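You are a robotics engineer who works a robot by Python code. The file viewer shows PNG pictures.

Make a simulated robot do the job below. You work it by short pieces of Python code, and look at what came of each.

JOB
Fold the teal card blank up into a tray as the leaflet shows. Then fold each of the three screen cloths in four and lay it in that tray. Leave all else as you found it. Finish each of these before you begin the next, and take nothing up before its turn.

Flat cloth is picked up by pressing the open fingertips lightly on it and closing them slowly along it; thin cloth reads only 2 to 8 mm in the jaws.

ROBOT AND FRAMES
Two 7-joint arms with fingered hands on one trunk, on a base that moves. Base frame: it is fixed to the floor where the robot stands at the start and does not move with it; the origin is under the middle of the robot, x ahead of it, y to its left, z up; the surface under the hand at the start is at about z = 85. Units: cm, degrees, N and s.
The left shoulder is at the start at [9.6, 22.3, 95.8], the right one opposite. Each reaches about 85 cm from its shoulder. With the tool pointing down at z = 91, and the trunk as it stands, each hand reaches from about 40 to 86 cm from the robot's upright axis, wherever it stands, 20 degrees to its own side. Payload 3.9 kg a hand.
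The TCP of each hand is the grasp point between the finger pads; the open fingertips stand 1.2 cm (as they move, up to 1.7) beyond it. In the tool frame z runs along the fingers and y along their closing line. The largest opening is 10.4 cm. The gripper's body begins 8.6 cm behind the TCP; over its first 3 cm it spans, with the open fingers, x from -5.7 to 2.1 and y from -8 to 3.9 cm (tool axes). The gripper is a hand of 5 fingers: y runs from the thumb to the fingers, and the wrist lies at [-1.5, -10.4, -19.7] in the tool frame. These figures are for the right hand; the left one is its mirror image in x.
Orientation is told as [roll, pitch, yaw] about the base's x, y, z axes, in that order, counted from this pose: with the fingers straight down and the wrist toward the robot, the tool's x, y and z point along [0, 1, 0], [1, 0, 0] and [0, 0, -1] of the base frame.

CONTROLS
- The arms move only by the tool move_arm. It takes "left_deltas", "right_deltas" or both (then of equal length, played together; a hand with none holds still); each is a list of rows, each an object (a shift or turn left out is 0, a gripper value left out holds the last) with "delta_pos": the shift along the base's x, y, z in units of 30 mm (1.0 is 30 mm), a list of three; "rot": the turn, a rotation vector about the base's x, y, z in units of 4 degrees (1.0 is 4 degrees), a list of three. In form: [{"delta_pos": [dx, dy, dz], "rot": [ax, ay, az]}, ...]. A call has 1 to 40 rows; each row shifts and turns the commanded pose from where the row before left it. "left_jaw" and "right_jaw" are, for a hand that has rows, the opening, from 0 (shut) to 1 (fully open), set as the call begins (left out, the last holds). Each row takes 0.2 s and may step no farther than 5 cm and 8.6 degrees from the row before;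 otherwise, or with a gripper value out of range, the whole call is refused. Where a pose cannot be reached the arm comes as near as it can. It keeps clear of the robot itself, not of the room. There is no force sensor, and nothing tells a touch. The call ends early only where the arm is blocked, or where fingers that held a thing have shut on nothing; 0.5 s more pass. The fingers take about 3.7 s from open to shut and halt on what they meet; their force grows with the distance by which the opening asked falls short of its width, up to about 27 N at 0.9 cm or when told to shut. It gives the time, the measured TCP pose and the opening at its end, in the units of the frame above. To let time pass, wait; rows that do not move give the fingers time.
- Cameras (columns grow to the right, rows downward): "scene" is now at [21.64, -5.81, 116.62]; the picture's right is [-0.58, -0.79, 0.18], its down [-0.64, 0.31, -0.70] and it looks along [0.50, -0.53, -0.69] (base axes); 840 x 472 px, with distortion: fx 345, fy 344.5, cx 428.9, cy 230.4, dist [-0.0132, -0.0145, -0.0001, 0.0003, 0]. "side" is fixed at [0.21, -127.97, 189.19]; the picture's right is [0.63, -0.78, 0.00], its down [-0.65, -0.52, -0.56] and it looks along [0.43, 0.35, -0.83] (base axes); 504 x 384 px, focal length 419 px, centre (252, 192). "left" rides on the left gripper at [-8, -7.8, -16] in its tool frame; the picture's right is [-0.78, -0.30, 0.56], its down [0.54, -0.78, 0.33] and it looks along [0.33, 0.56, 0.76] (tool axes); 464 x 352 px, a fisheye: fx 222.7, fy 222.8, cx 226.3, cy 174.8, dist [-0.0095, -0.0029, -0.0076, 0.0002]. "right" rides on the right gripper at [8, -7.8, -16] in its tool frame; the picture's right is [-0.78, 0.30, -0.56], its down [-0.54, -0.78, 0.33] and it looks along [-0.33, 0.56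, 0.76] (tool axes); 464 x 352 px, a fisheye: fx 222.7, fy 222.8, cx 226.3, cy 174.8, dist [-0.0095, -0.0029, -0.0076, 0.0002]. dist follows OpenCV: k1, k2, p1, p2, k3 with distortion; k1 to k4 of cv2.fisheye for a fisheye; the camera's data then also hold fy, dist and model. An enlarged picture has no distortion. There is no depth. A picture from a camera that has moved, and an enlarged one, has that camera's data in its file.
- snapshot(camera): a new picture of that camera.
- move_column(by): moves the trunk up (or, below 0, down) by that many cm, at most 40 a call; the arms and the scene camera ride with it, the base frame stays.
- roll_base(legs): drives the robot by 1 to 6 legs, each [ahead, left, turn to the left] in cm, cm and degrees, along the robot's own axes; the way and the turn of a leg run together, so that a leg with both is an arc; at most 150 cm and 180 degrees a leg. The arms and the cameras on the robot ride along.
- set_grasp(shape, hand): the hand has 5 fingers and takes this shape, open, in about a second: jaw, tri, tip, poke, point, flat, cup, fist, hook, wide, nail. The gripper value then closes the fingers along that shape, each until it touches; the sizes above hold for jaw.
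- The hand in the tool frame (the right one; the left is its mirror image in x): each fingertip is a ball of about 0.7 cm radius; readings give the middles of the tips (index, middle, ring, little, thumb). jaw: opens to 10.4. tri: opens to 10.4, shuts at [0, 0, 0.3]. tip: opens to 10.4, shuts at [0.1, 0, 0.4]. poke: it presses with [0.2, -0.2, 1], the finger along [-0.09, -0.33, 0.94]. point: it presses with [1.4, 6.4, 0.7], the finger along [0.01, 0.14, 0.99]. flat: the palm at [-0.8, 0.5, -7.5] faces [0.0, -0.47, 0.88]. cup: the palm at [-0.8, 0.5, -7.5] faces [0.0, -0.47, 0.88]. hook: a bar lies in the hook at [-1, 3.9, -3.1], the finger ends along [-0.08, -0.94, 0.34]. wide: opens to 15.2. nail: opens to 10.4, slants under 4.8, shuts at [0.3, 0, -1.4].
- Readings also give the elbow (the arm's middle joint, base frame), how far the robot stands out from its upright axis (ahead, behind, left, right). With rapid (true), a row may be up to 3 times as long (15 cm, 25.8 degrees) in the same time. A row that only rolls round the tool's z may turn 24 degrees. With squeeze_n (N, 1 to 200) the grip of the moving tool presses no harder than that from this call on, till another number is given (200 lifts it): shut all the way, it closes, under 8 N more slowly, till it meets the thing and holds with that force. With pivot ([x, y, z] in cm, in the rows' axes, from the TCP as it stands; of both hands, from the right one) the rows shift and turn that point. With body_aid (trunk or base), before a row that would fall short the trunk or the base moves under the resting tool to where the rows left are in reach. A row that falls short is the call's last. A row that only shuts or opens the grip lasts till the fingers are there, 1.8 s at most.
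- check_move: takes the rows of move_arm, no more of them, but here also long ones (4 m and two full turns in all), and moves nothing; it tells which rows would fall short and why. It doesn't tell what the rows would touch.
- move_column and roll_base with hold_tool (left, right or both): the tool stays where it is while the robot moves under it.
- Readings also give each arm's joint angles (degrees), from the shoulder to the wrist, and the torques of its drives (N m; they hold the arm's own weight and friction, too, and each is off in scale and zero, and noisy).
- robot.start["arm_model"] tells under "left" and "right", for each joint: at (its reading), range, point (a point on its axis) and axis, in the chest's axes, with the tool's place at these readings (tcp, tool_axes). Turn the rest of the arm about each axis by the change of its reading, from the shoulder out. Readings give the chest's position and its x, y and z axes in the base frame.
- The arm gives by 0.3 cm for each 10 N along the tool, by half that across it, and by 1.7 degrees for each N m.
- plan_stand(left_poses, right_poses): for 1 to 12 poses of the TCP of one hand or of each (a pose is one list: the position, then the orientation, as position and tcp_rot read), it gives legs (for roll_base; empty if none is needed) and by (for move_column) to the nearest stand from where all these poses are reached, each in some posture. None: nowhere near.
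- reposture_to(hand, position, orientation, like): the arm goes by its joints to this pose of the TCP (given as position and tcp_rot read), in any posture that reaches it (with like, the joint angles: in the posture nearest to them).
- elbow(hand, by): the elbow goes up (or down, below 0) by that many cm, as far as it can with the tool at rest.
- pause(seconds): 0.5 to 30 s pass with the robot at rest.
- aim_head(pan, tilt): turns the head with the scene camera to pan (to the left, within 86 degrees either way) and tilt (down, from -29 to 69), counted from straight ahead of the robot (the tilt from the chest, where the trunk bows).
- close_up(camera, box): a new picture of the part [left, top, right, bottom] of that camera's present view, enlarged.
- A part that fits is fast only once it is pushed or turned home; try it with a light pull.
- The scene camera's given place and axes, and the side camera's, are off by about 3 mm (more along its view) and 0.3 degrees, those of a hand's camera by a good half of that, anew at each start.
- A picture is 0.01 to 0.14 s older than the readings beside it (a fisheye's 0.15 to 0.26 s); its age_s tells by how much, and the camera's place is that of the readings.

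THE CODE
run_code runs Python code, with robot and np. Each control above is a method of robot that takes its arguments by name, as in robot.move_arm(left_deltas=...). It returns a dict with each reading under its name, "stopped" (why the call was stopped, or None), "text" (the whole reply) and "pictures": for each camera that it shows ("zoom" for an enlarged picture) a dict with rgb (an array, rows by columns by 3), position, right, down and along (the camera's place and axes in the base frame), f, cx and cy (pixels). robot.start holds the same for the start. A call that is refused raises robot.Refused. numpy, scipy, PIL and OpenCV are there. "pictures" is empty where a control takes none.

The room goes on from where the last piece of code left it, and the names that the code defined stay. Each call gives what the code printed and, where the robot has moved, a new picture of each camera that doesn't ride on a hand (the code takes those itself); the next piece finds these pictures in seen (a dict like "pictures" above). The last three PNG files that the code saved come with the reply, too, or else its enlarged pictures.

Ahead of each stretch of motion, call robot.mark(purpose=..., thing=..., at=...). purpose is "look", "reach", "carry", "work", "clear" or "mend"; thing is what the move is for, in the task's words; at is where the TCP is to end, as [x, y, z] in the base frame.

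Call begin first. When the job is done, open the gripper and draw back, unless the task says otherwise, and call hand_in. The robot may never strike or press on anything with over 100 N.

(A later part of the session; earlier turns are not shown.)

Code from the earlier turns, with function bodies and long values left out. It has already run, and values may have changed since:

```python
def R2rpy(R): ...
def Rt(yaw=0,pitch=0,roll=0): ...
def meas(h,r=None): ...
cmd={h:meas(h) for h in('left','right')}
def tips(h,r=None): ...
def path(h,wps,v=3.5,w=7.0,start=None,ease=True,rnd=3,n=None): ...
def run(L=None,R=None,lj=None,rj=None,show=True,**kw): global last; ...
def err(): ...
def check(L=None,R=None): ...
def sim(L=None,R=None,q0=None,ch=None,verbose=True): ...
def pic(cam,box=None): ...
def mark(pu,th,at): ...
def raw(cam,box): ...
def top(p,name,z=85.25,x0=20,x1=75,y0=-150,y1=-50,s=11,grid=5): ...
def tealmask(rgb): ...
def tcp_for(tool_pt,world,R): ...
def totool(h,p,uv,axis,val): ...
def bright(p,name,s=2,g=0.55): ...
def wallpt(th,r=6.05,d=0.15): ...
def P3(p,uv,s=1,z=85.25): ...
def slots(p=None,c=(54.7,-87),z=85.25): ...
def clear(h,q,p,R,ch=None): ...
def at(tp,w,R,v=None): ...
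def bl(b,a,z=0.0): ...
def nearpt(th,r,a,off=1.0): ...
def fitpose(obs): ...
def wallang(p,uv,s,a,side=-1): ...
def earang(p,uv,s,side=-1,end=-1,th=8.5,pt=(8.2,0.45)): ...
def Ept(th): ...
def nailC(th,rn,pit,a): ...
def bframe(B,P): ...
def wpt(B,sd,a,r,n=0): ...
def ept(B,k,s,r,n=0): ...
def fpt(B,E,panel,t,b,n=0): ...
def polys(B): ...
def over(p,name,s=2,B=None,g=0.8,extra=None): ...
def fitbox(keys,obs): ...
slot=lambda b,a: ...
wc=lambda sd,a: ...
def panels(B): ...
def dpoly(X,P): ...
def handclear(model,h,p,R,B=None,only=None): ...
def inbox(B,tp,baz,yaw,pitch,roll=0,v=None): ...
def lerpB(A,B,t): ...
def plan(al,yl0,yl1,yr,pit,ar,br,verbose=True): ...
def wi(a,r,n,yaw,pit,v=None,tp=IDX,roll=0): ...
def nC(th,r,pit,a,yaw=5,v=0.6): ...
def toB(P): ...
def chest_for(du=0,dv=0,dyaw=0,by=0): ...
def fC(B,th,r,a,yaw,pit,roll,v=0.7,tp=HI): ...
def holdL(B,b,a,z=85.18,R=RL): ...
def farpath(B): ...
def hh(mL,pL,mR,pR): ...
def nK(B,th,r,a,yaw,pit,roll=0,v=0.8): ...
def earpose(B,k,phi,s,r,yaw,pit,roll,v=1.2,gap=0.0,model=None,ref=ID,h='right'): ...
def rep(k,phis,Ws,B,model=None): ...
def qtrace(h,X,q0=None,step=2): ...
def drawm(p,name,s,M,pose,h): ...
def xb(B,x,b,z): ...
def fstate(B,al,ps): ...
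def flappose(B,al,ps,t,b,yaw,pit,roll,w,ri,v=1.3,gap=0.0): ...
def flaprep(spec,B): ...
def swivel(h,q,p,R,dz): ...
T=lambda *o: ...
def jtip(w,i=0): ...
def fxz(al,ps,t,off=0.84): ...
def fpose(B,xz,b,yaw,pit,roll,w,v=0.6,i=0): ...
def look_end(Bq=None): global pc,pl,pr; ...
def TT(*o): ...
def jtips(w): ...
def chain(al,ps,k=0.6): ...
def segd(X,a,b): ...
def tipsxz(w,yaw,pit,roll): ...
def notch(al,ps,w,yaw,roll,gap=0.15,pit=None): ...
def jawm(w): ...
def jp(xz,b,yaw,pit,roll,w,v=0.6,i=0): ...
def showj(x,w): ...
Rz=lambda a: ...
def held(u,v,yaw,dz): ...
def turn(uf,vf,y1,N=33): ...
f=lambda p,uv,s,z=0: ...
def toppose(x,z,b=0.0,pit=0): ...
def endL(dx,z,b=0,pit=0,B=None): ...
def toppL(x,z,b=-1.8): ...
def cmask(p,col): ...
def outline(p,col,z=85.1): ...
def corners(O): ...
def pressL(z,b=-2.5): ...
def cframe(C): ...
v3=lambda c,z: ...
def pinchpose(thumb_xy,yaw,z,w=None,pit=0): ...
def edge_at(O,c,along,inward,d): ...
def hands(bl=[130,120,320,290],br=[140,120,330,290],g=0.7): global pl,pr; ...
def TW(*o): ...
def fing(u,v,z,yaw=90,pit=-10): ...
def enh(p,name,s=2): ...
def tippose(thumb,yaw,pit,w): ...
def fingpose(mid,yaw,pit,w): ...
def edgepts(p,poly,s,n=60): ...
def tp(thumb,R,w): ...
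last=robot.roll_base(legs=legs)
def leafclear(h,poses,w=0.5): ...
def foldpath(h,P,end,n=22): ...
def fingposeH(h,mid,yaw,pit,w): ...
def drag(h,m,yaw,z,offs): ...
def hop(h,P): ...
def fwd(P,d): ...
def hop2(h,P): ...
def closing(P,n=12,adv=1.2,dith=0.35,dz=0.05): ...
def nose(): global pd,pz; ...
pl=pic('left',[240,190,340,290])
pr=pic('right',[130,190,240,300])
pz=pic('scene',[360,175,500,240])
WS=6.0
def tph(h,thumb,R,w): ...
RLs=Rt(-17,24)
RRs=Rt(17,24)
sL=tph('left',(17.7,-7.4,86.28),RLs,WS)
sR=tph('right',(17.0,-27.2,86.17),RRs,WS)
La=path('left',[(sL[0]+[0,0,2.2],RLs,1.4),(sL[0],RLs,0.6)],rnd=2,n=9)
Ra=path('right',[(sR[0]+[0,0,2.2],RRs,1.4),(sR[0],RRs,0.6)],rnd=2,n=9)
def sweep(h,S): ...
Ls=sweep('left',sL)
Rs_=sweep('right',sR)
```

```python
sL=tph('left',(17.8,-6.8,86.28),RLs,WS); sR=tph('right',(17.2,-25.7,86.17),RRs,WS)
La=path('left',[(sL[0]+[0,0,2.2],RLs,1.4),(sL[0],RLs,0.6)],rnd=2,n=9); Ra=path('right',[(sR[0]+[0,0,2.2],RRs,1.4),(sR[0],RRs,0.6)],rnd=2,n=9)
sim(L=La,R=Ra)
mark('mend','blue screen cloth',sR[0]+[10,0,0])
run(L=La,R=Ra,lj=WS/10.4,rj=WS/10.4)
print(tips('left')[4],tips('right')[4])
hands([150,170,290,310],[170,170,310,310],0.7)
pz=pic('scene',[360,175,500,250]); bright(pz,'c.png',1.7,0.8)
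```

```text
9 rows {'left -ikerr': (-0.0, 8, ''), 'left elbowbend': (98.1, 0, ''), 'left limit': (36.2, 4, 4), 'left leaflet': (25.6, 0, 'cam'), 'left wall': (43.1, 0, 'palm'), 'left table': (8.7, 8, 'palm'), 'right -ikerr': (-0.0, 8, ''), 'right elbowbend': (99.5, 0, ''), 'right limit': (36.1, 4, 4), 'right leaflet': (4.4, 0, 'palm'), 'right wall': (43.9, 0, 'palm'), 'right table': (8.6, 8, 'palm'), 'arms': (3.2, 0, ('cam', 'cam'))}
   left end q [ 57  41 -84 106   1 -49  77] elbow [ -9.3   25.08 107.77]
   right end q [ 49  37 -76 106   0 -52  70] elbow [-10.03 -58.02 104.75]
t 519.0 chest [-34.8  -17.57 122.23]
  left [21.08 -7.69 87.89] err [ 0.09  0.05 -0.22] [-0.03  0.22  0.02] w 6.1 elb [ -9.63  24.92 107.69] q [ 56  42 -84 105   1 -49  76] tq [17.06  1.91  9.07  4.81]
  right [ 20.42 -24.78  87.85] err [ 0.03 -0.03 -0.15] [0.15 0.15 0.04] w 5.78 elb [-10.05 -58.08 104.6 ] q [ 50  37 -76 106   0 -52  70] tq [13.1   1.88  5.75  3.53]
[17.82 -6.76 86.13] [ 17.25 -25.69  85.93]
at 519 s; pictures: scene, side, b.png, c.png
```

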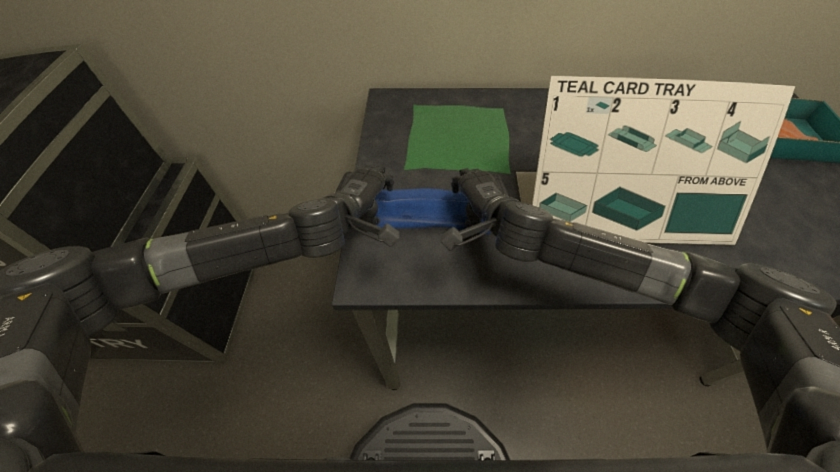

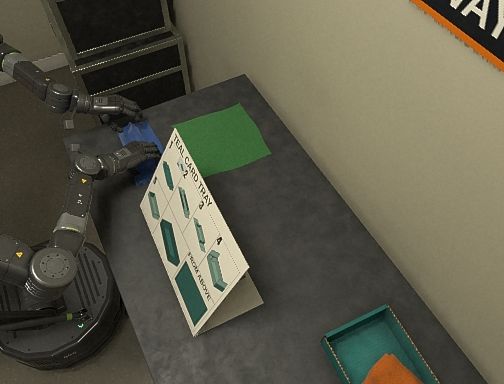

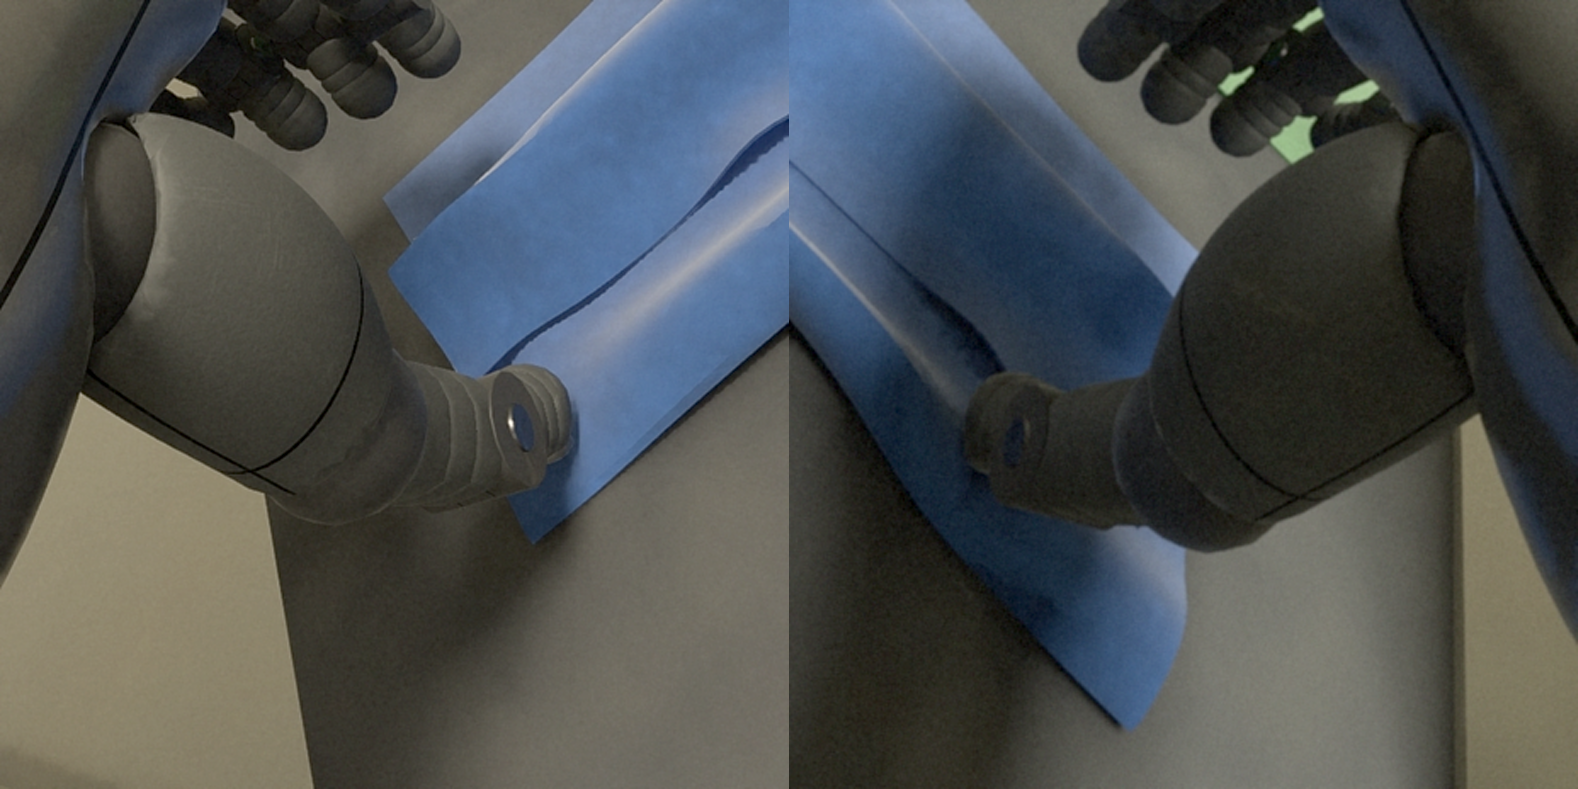

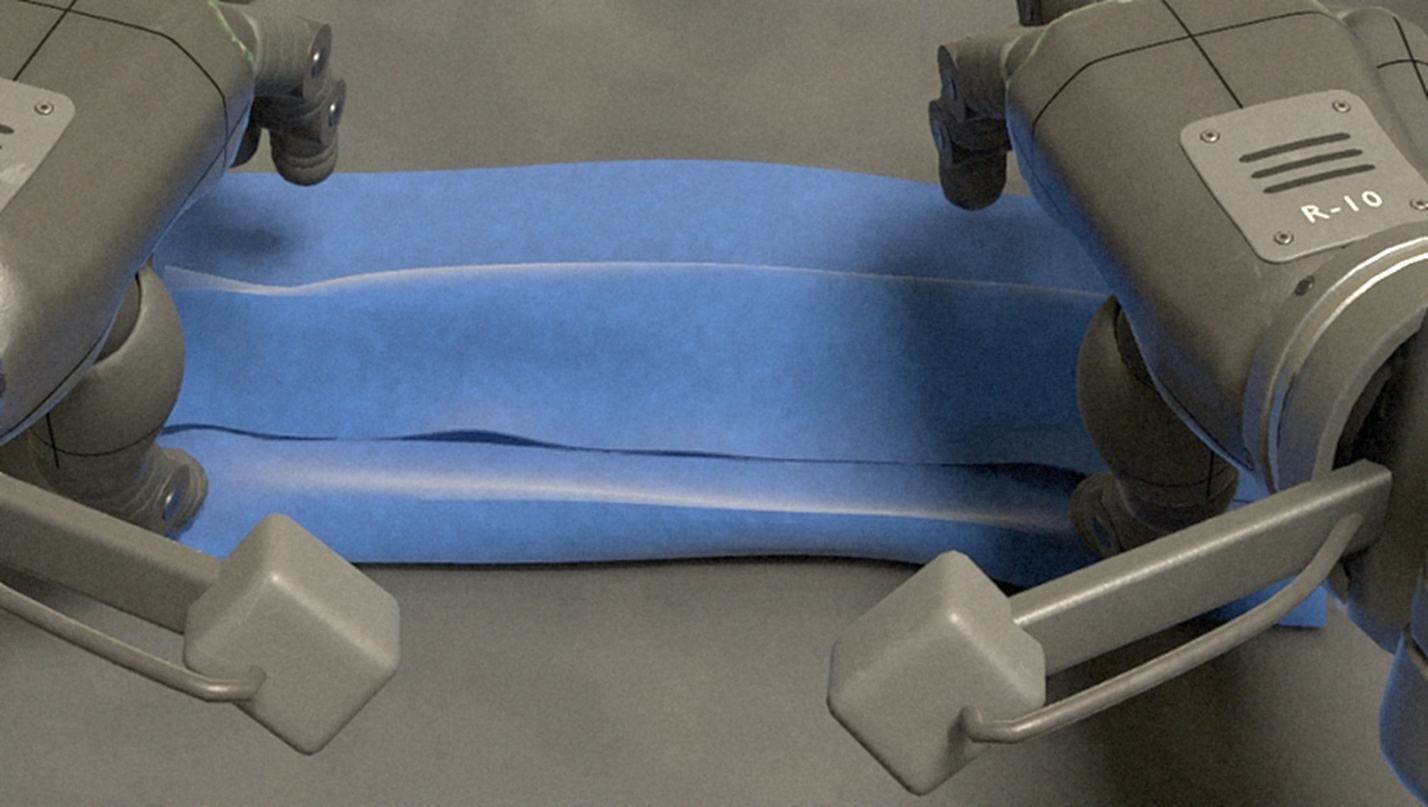

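```python
Ls=path('left',[(sL[0]+[0.7,0,0.02],RLs),(sL[0]+[4.0,0,0.1],RLs)],v=0.7,rnd=1); Rs_=path('right',[(sR[0]+[0.7,0,0.1],RRs),(sR[0]+[4.0,0,0.18],RRs)],v=0.7,rnd=1)
run(L=Ls,R=Rs_)
print(tips('left')[4],tips('right')[4])
hands([150,150,310,310],[150,150,310,310],0.7)
pz=pic('scene',[360,170,500,245]); bright(pz,'c.png',1.7,0.8)
```

```text
t 520.7 chest [-34.74 -17.57 122.21]
  left [25.11 -7.72 88.03] err [ 0.12  0.02 -0.18] [-0.03  0.22  0.02] w 6.1 elb [ -8.02  23.43 108.1 ] q [ 59  38 -83  97   5 -44  73] tq [18.33  1.56  9.46  4.11]
  right [ 24.45 -24.81  88.03] err [ 0.07 -0.06 -0.15] [0.12 0.24 0.04] w 5.78 elb [ -8.23 -56.76 105.6 ] q [ 54  34 -77  97   4 -48  68] tq [14.11  1.87  6.14  3.47]
[21.85 -6.79 86.27] [ 21.28 -25.73  86.12]
at 521 s; pictures: scene, side, b.png, c.png
```

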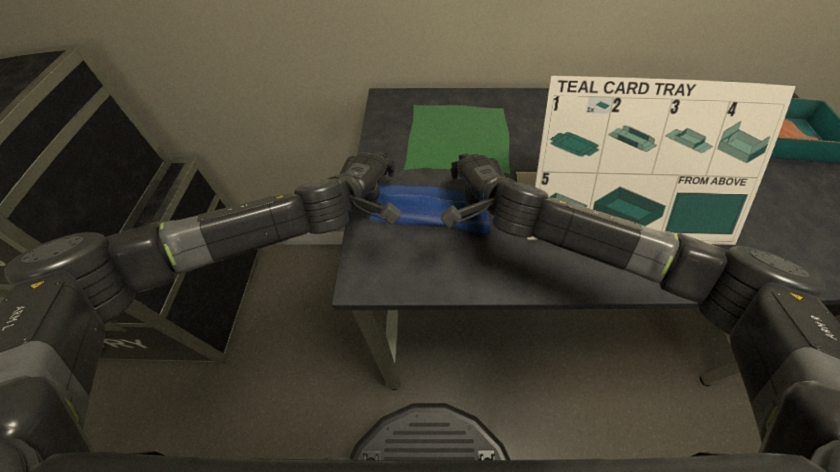

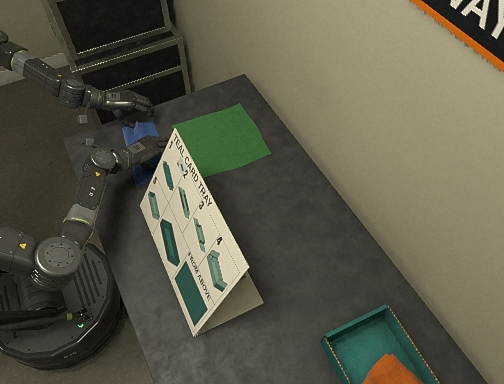

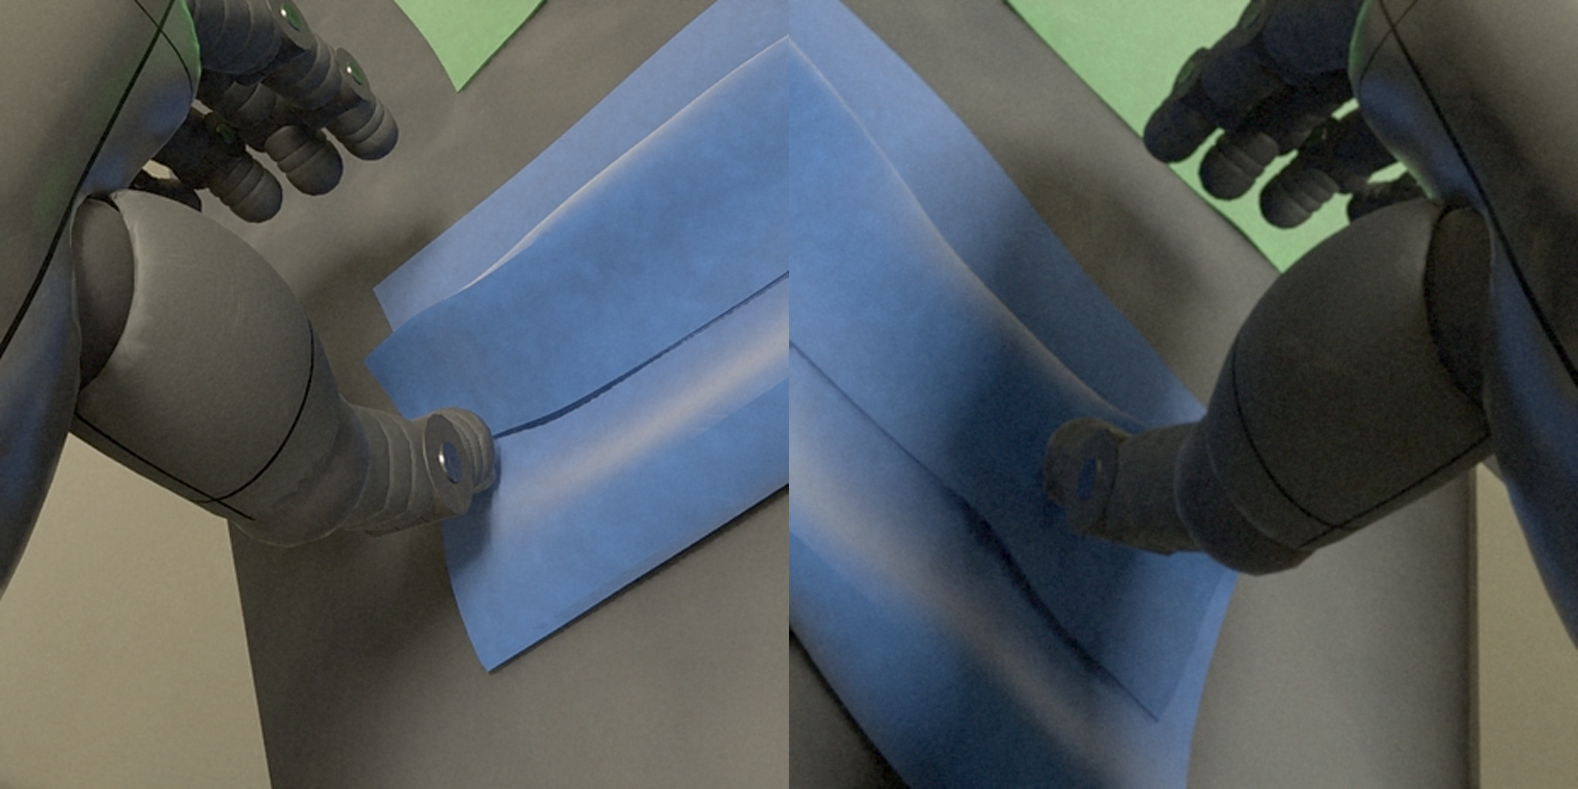

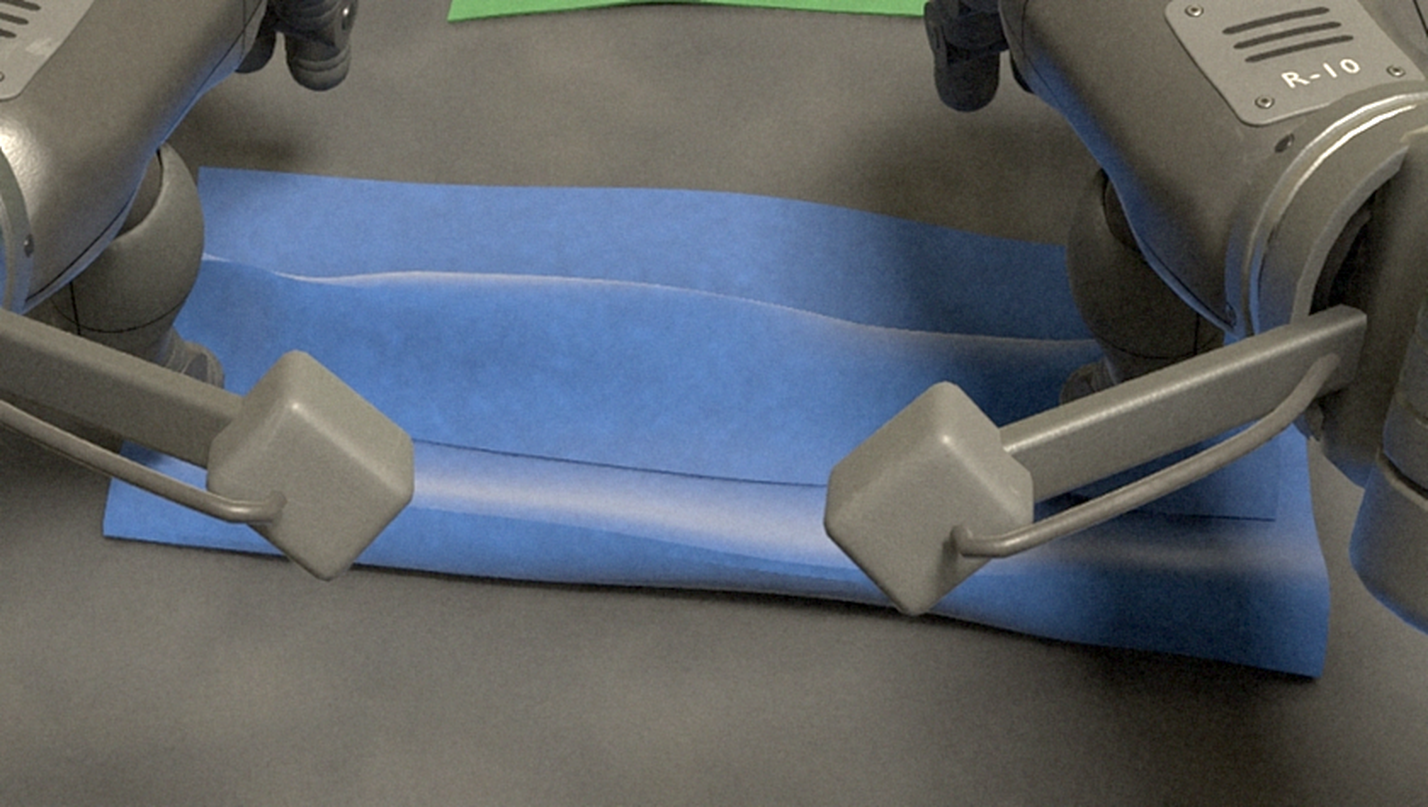

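```python
for uv in ((1050,643),(1315,675),(920,607),(1150,517),(1270,520),(105,535),(200,168)): print(uv,P3(pz,uv,1.7,85.4))
pin=fingposeH('right',(17.0,-24.3,85.62),20,-4,3.0)
p0,Rc=cmd['right']
Rr=path('right',[(p0+[0,0,2.2],Rc,1.0),(pin[0]+[0.5,0,3.2],pin[1],1.8),(pin[0]+[0,0,1.0],pin[1],1.0),(pin[0],pin[1],0.5)],rnd=2)
q=sim(R=Rr)
pl0=cmd['left'][0]
Ls=path('left',[(pl0+[3.0,-0.8,0.1],RLs),(pl0+[5.5,-1.4,0.9],RLs),(pl0+[8.5,-1.5,0.7],RLs)],v=0.7,rnd=2)
sim(L=[cmd['left']]*len(Rr)+Ls,R=Rr)
```

```text
(1050, 643) [ 15.71 -24.42  85.4 ]
(1315, 675) [ 14.92 -29.64  85.4 ]
(920, 607) [ 16.6  -21.85  85.4 ]
(1150, 517) [ 18.88 -26.66  85.4 ]
(1270, 520) [ 18.8  -29.11  85.4 ]
(105, 535) [18.45 -5.24 85.4 ]
(200, 168) [28.66 -6.33 85.4 ]
13 rows {'right -ikerr': (-0.0, 12, ''), 'right elbowbend': (98.0, 0, ''), 'right limit': (38.8, 7, 4), 'right leaflet': (5.0, 0, 'palm'), 'right wall': (44.5, 0, 'palm'), 'right table': (7.9, 12, 'palm'), 'arms': (3.5, 12, ('cam', 'cam'))}
   right end q [ 62  35 -83 104  39 -66  55] elbow [ -5.99 -56.65 109.18]
27 rows {'left -ikerr': (-0.0, 26, ''), 'left elbowbend': (75.3, 26, ''), 'left limit': (46.9, 0, 4), 'left leaflet': (21.1, 26, 'cam'), 'left wall': (35.4, 26, 'palm'), 'left table': (8.8, 12, 'palm'), 'right -ikerr': (-0.0, 26, ''), 'right elbowbend': (98.0, 0, ''), 'right limit': (38.8, 7, 4), 'right leaflet': (5.0, 0, 'palm'), 'right wall': (44.5, 0, 'palm'), 'right table': (7.9, 12, 'palm'), 'arms': (3.5, 12, ('cam', 'cam'))}
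   left end q [ 66  28 -85  75  15 -34  67] elbow [ -3.62  18.31 109.58]
   right end q [ 62  35 -83 104  39 -66  55] elbow [ -5.99 -56.65 109.18]
at 521 s; pictures: none, as the robot has not moved
```

```python
run(R=Rr,rj=3.0/10.4)
run(L=Ls[:6])
print(tips('left')[4],tips('right')[[0,1,4]])
hands([150,130,330,310],[130,130,310,310],0.7)
pz=pic('scene',[360,165,500,245]); bright(pz,'c.png',1.7,0.8)
```

```text
t 523.8 chest [-34.78 -17.58 122.21]
  left [25.1  -7.73 88.  ] err [ 0.12  0.02 -0.21] [-0.03  0.22  0.02] w 6.1 elb [ -8.02  23.43 108.1 ] q [ 59  38 -83  97   5 -44  73] tq [19.16  1.41  9.09  4.4 ]
  right [ 14.97 -24.83  86.28] err [ 0.11 -0.01  0.13] [-0.15 -0.16 -0.03] w 3.2 elb [ -5.98 -56.67 109.  ] q [ 62  34 -82 104  39 -66  54] tq [12.05  0.75  4.49  1.95]
t 525.7 chest [-34.79 -17.59 122.22]
  left [28.66 -8.72 88.33] err [ 0.09 -0.04 -0.16] [0.06 0.19 0.06] w 6.1 elb [ -5.96  21.15 108.8 ] q [ 62  34 -84  88   9 -40  71] tq [19.45  1.15  9.2   4.05]
  right [ 14.95 -24.82  86.31] err [0.08 0.   0.16] [-0.15 -0.16  0.07] w 3.16 elb [ -5.98 -56.67 109.  ] q [ 62  34 -82 104  39 -67  54] tq [12.03  1.05  4.33  1.8 ]
[25.4  -7.79 86.57] [[ 16.81 -23.52  85.77]
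 [ 17.37 -25.09  85.75]
 [ 12.83 -25.55  86.19]]
at 526 s; pictures: scene, side, b.png, c.png
```

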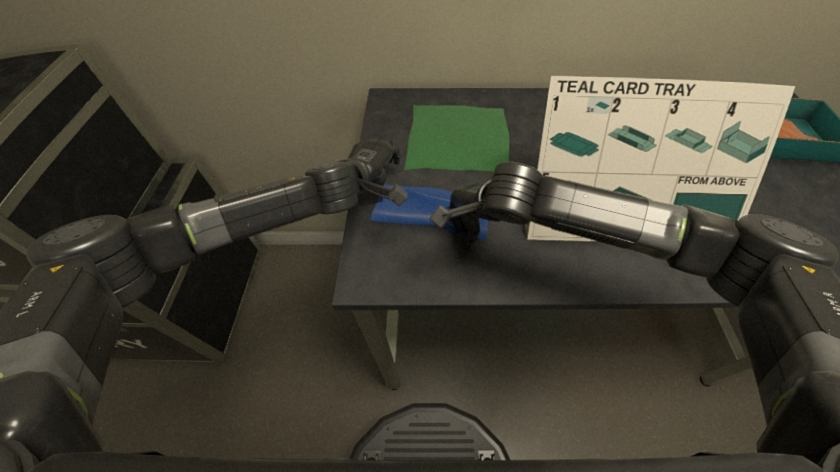

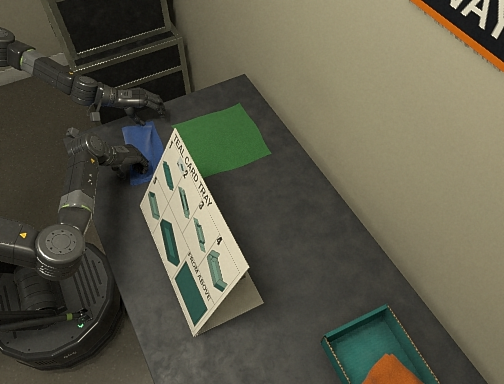

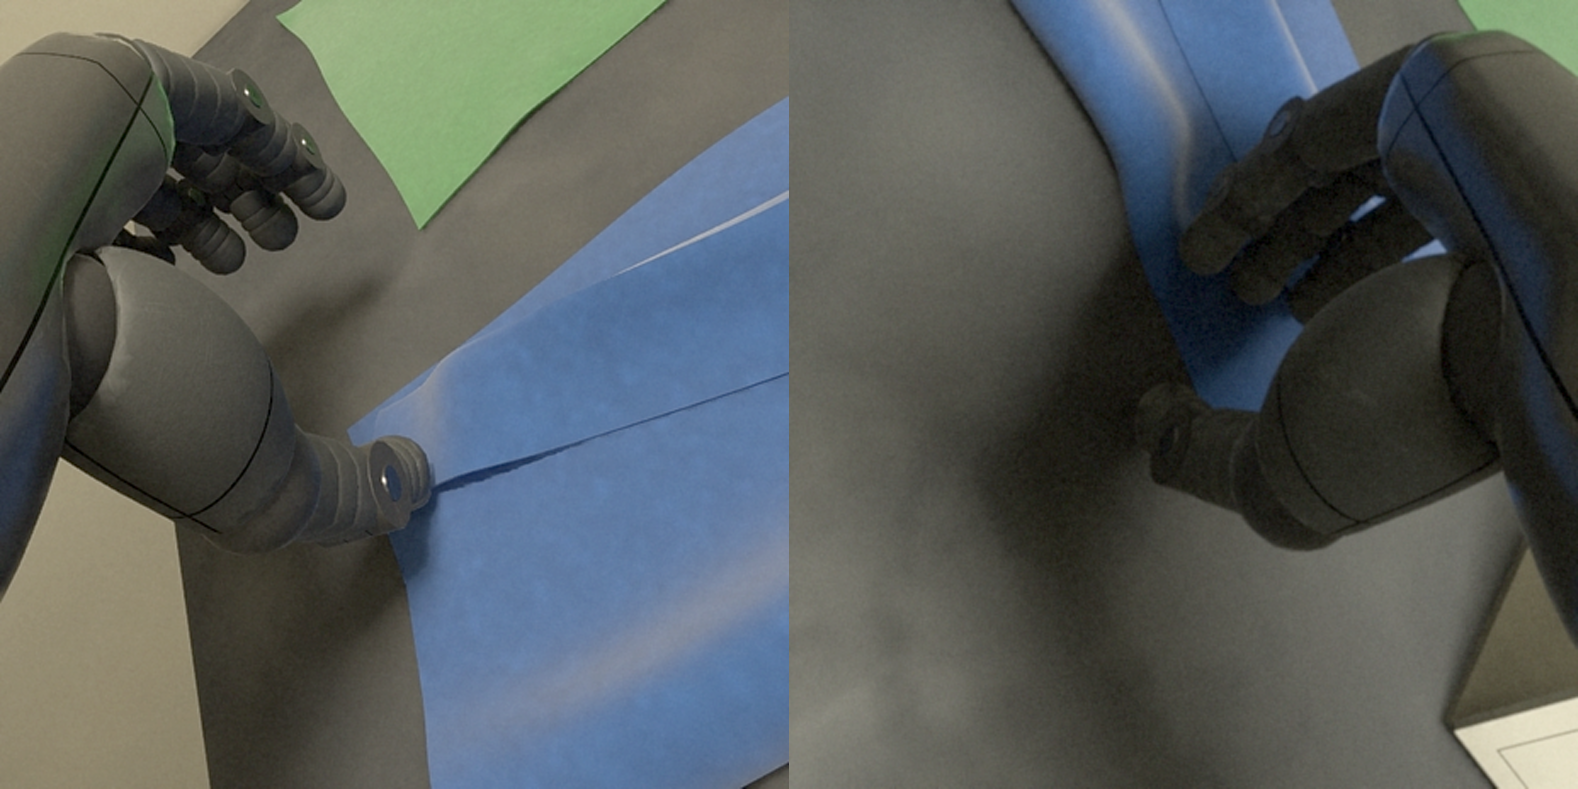

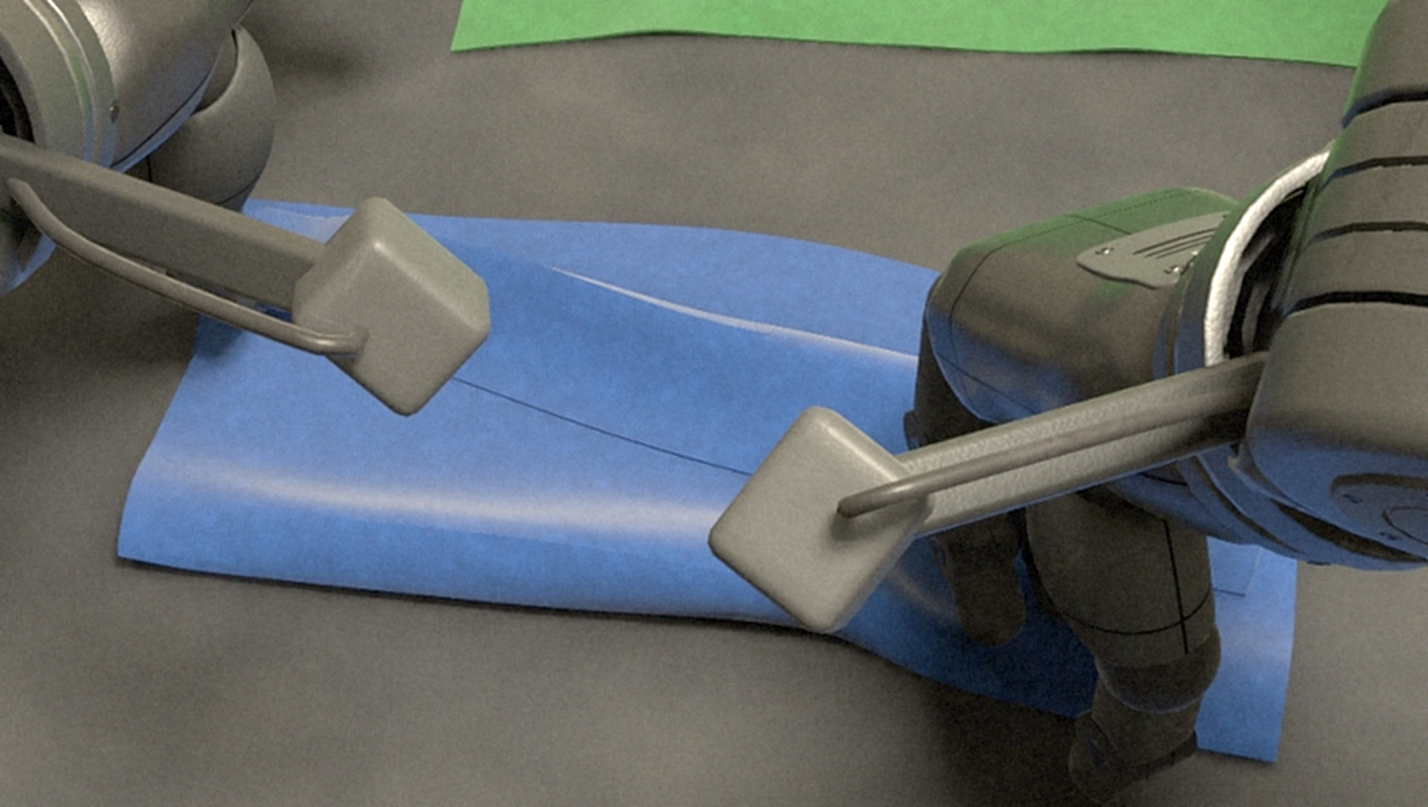

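```python
pl0=cmd['left'][0]
Ls=path('left',[(pl0+[1.5,-0.4,-0.15],RLs),(pl0+[5.3,-1.2,-0.15],RLs)],v=0.7,rnd=1)
print(jtips(WS)*[-1,1,1]@RLs.T+Ls[-1][0])
run(L=Ls)
print(tips('left')[4],tips('right')[[0,1,4]])
hands([150,130,350,330],[130,130,310,310],0.7)
pz=pic('scene',[360,160,500,245]); bright(pz,'c.png',1.7,0.8)
```

```text
[[ 37.08 -11.49  89.51]
 [ 37.58  -9.89  89.51]
 [ 37.95  -8.21  89.87]
 [ 37.8   -6.77  91.07]
 [ 30.68  -8.94  86.51]]
t 527.8 chest [-34.79 -17.61 122.23]
  left [33.92 -9.91 88.21] err [ 0.06 -0.03 -0.13] [0.06 0.19 0.06] w 6.1 elb [ -3.56  17.29 109.3 ] q [ 65  26 -85  73  14 -33  67] tq [22.25  0.41  9.05  3.81]
  right [ 14.96 -24.83  86.31] err [ 0.1  -0.01  0.16] [-0.12 -0.26  0.07] w 3.13 elb [ -6.07 -56.71 109.  ] q [ 62  34 -82 104  38 -66  54] tq [11.98  1.78  4.08  1.79]
[30.66 -8.98 86.45] [[ 16.83 -23.54  85.77]
 [ 17.39 -25.11  85.76]
 [ 12.85 -25.56  86.19]]
at 528 s; pictures: scene, side, b.png, c.png
```

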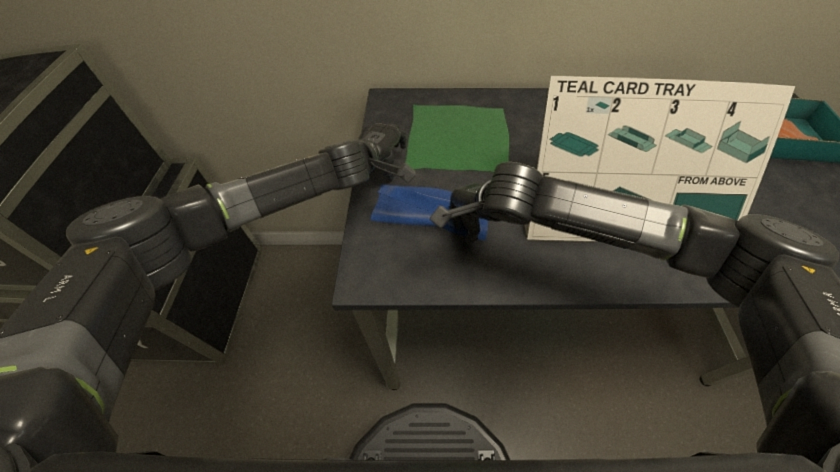

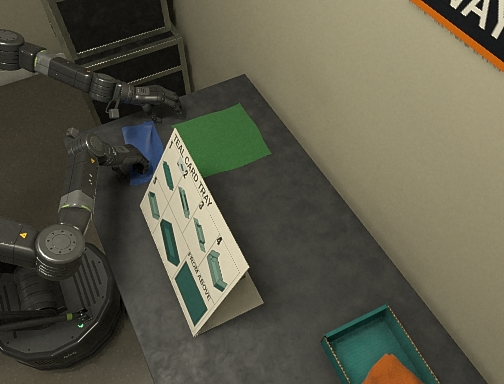

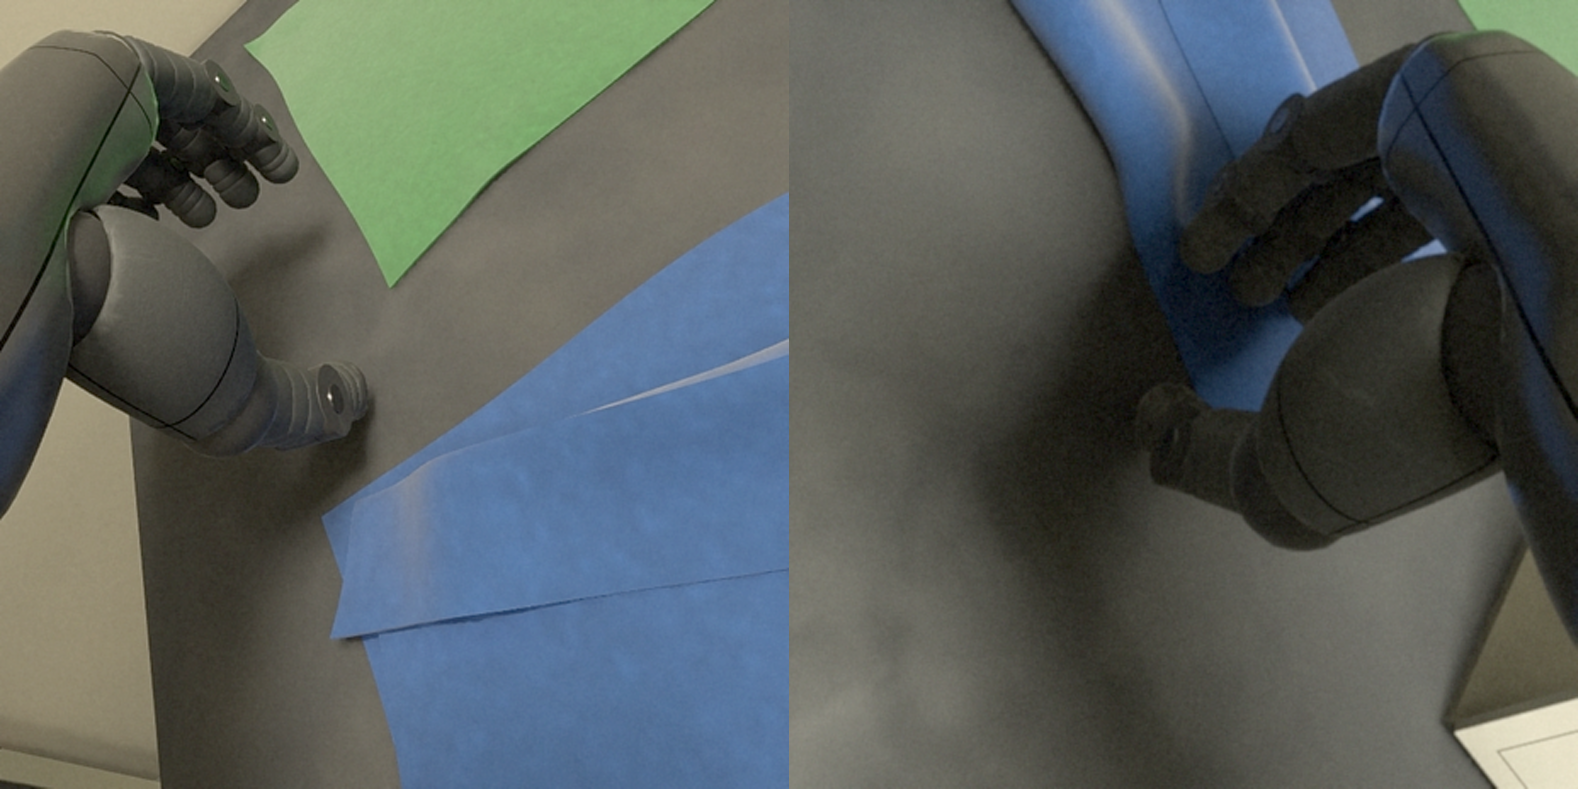

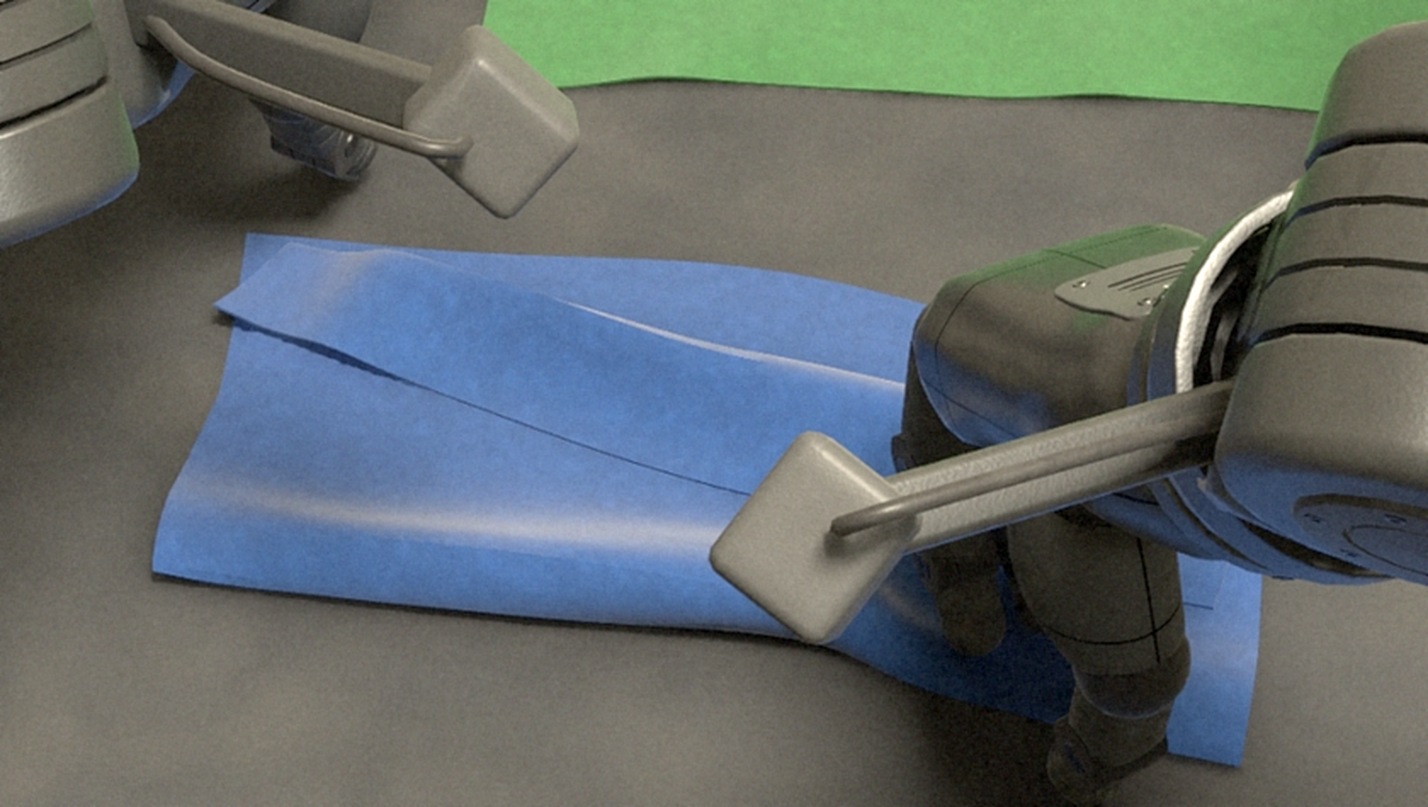

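```python
for uv in ((218,305),(330,348),(450,398),(600,450),(745,493),(1200,606),(290,243),(560,300),(750,358),(900,384),(152,572),(500,608),(830,645),(950,700),(1240,765),(248,234),(920,302)): print(uv,P3(pz,uv,1.7,85.3)[:2],end='; ')
def twotip(h,thumb_xy,yaw,w,zf,dth):
    "thumb over thumb_xy, finger tips at height zf, thumb centre dth above them"
    T=jtips(w)*np.array([1 if h=='right' else -1,1,1]); F=(T[0]+T[1])/2
    pit=np.degrees((F[2]-T[4][2]-dth)/(F[1]-T[4][1])); R=Rt(yaw,pit); p=v3(thumb_xy,0)-R@T[4]; p[2]=zf-(R@F)[2]; return (p,R)
A=twotip('right',(16.5,-23.3),-6,2.3,85.42,0.05); print(A[0],R2rpy(A[1]),jtips(2.3)@A[1].T+A[0])
p0,Rc=cmd['right']; pl0=cmd['left'][0]
Lr=path('left',[(pl0+[-0.5,1,3],RLs,1.5),(np.array([27,3,97.0]),Rt(-45,10))],v=2.6,rnd=2)
Rr=[cmd['right']]*3+path('right',[(p0+[0,0,1.8],Rc,0.9),(A[0]+[0,0,2.3],A[1],1.0),(A[0]+[0,0,1.0],A[1],1.0),(A[0],A[1],0.5)],rnd=2)
sim(L=Lr,R=Rr)
```

```text
(218, 305) [26.45 -6.08]; (330, 348) [25.11 -8.8 ]; (450, 398) [ 23.58 -11.67]; (600, 450) [ 22.03 -15.15]; (745, 493) [ 20.78 -18.43]; (1200, 606) [ 17.59 -28.38]; (290, 243) [28.43 -7.63]; (560, 300) [ 26.59 -14.12]; (750, 358) [ 24.78 -18.58]; (900, 384) [ 23.99 -22.03]; (152, 572) [18.57 -5.31]; (500, 608) [ 17.56 -13.04]; (830, 645) [ 16.55 -20.25]; (950, 700) [ 15.08 -22.79]; (1240, 765) [ 13.39 -28.86]; (248, 234) [28.72 -6.6 ]; (920, 302) [ 26.51 -22.59]; [ 18.42 -23.53  85.8 ] [-0.   -0.15 -6.  ] [[ 20.34 -23.13  85.42]
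 [ 20.16 -24.8   85.42]
 [ 20.   -26.5   85.8 ]
 [ 19.84 -27.83  87.13]
 [ 16.5  -23.3   85.47]]
14 rows {'left -ikerr': (-0.0, 13, ''), 'left elbowbend': (74.3, 0, ''), 'left limit': (34.0, 6, 3), 'left leaflet': (20.7, 0, 'cam'), 'left wall': (35.1, 0, 'palm'), 'left table': (9.6, 0, 'palm'), 'right -ikerr': (-0.0, 13, ''), 'right elbowbend': (96.4, 13, ''), 'right limit': (32.9, 9, 6), 'right leaflet': (6.7, 2, 'palm'), 'right wall': (47.8, 10, 'palm'), 'right table': (7.6, 13, 'palm'), 'arms': (7.3, 0, ('cam', 'palm'))}
   left end q [  91   48 -104   81  110  -31  -24] elbow [ -7.46  27.9  121.76]
   right end q [ 60  25 -80  96  26 -81  79] elbow [ -4.44 -51.62 106.92]
at 528 s; pictures: none, as the robot has not moved
```

```python
print(meas('left'), meas('right'))
print(len(Lr), len(Rr), A)
```

```text
(array([33.92, -9.91, 88.21]), array([[ 0.29,  0.88,  0.39],
       [ 0.96, -0.27, -0.12],
       [ 0.  ,  0.4 , -0.91]])) (array([ 14.96, -24.83,  86.31]), array([[-0.34,  0.94, -0.06],
       [ 0.94,  0.34, -0.03],
       [-0.  , -0.07, -1.  ]]))
9 14 (array([ 18.42, -23.53,  85.8 ]), array([[ 0.1 ,  0.99,  0.  ],
       [ 0.99, -0.1 , -0.  ],
       [ 0.  ,  0.  , -1.  ]]))
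at 528 s; pictures: none, as the robot has not moved
```

```python
nose()
print(last['text'][:1500])
```

```text
[[18.0, -6.4], [17.7, -8.7], [17.4, -11.0], [17.1, -13.3], [16.9, -15.6], [16.8, -17.8], [22.2, -20.2], [23.3, -22.6], [22.3, -24.9], [13.2, -28.8]]
time: 527.8
left_position: [59.63, -44.71, 88.21]
left_tcp_rot: [0.0, -23.8, -40.0]
left_width: 6.1
left_shape: jaw
left_fingertips: [[-0.6, 3.7, 0.45], [1.11, 3.67, 0.38], [2.8, 3.75, 0.13], [4.28, 4.02, -1.17], [-0.06, -3.81, 0.24]]
left_joint angles: [65.2, 25.9, -84.9, 72.9, 14.5, -33.4, 66.7]
left_joint torques: [22.25, 0.41, 9.05, 3.81, -0.38, 0.79, 0.13]
left_elbow: [35.8, -5.0, 109.3]
right_position: [36.34, -51.01, 86.31]
right_tcp_rot: [-0.2, 3.8, -3.0]
right_width: 3.13
right_shape: jaw
right_fingertips: [[0.58, 2.23, 0.39], [-1.09, 2.22, 0.41], [-2.72, 2.26, 0.04], [-4.33, 2.52, -1.19], [0.04, -2.22, 0.27]]
right_joint angles: [62.0, 34.3, -81.8, 103.8, 38.5, -66.5, 54.5]
right_joint torques: [11.98, 1.78, 4.08, 1.79, -0.17, 0.12, 0.03]
right_elbow: [4.5, -72.1, 109.0]
left joints allow a turn about the tool's z of: [80.0, -110.0]
trunk travel left (down, up): [-33.6, 5.5]
robot x, y, heading: [-4.48, -25.61, -23.0]
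stands out: [72.0, 34.0, 42.0, 46.0]
chest position: [-6.61, -24.87, 122.23]
chest axes: [[0.9205, -0.3906, -0.0135], [0.3906, 0.9206, 0.0001], [0.0124, -0.0053, 0.9999]]
head pan, tilt: [0.0, 54.0]
at 528 s; pictures: a.png, c.png, b.png
```

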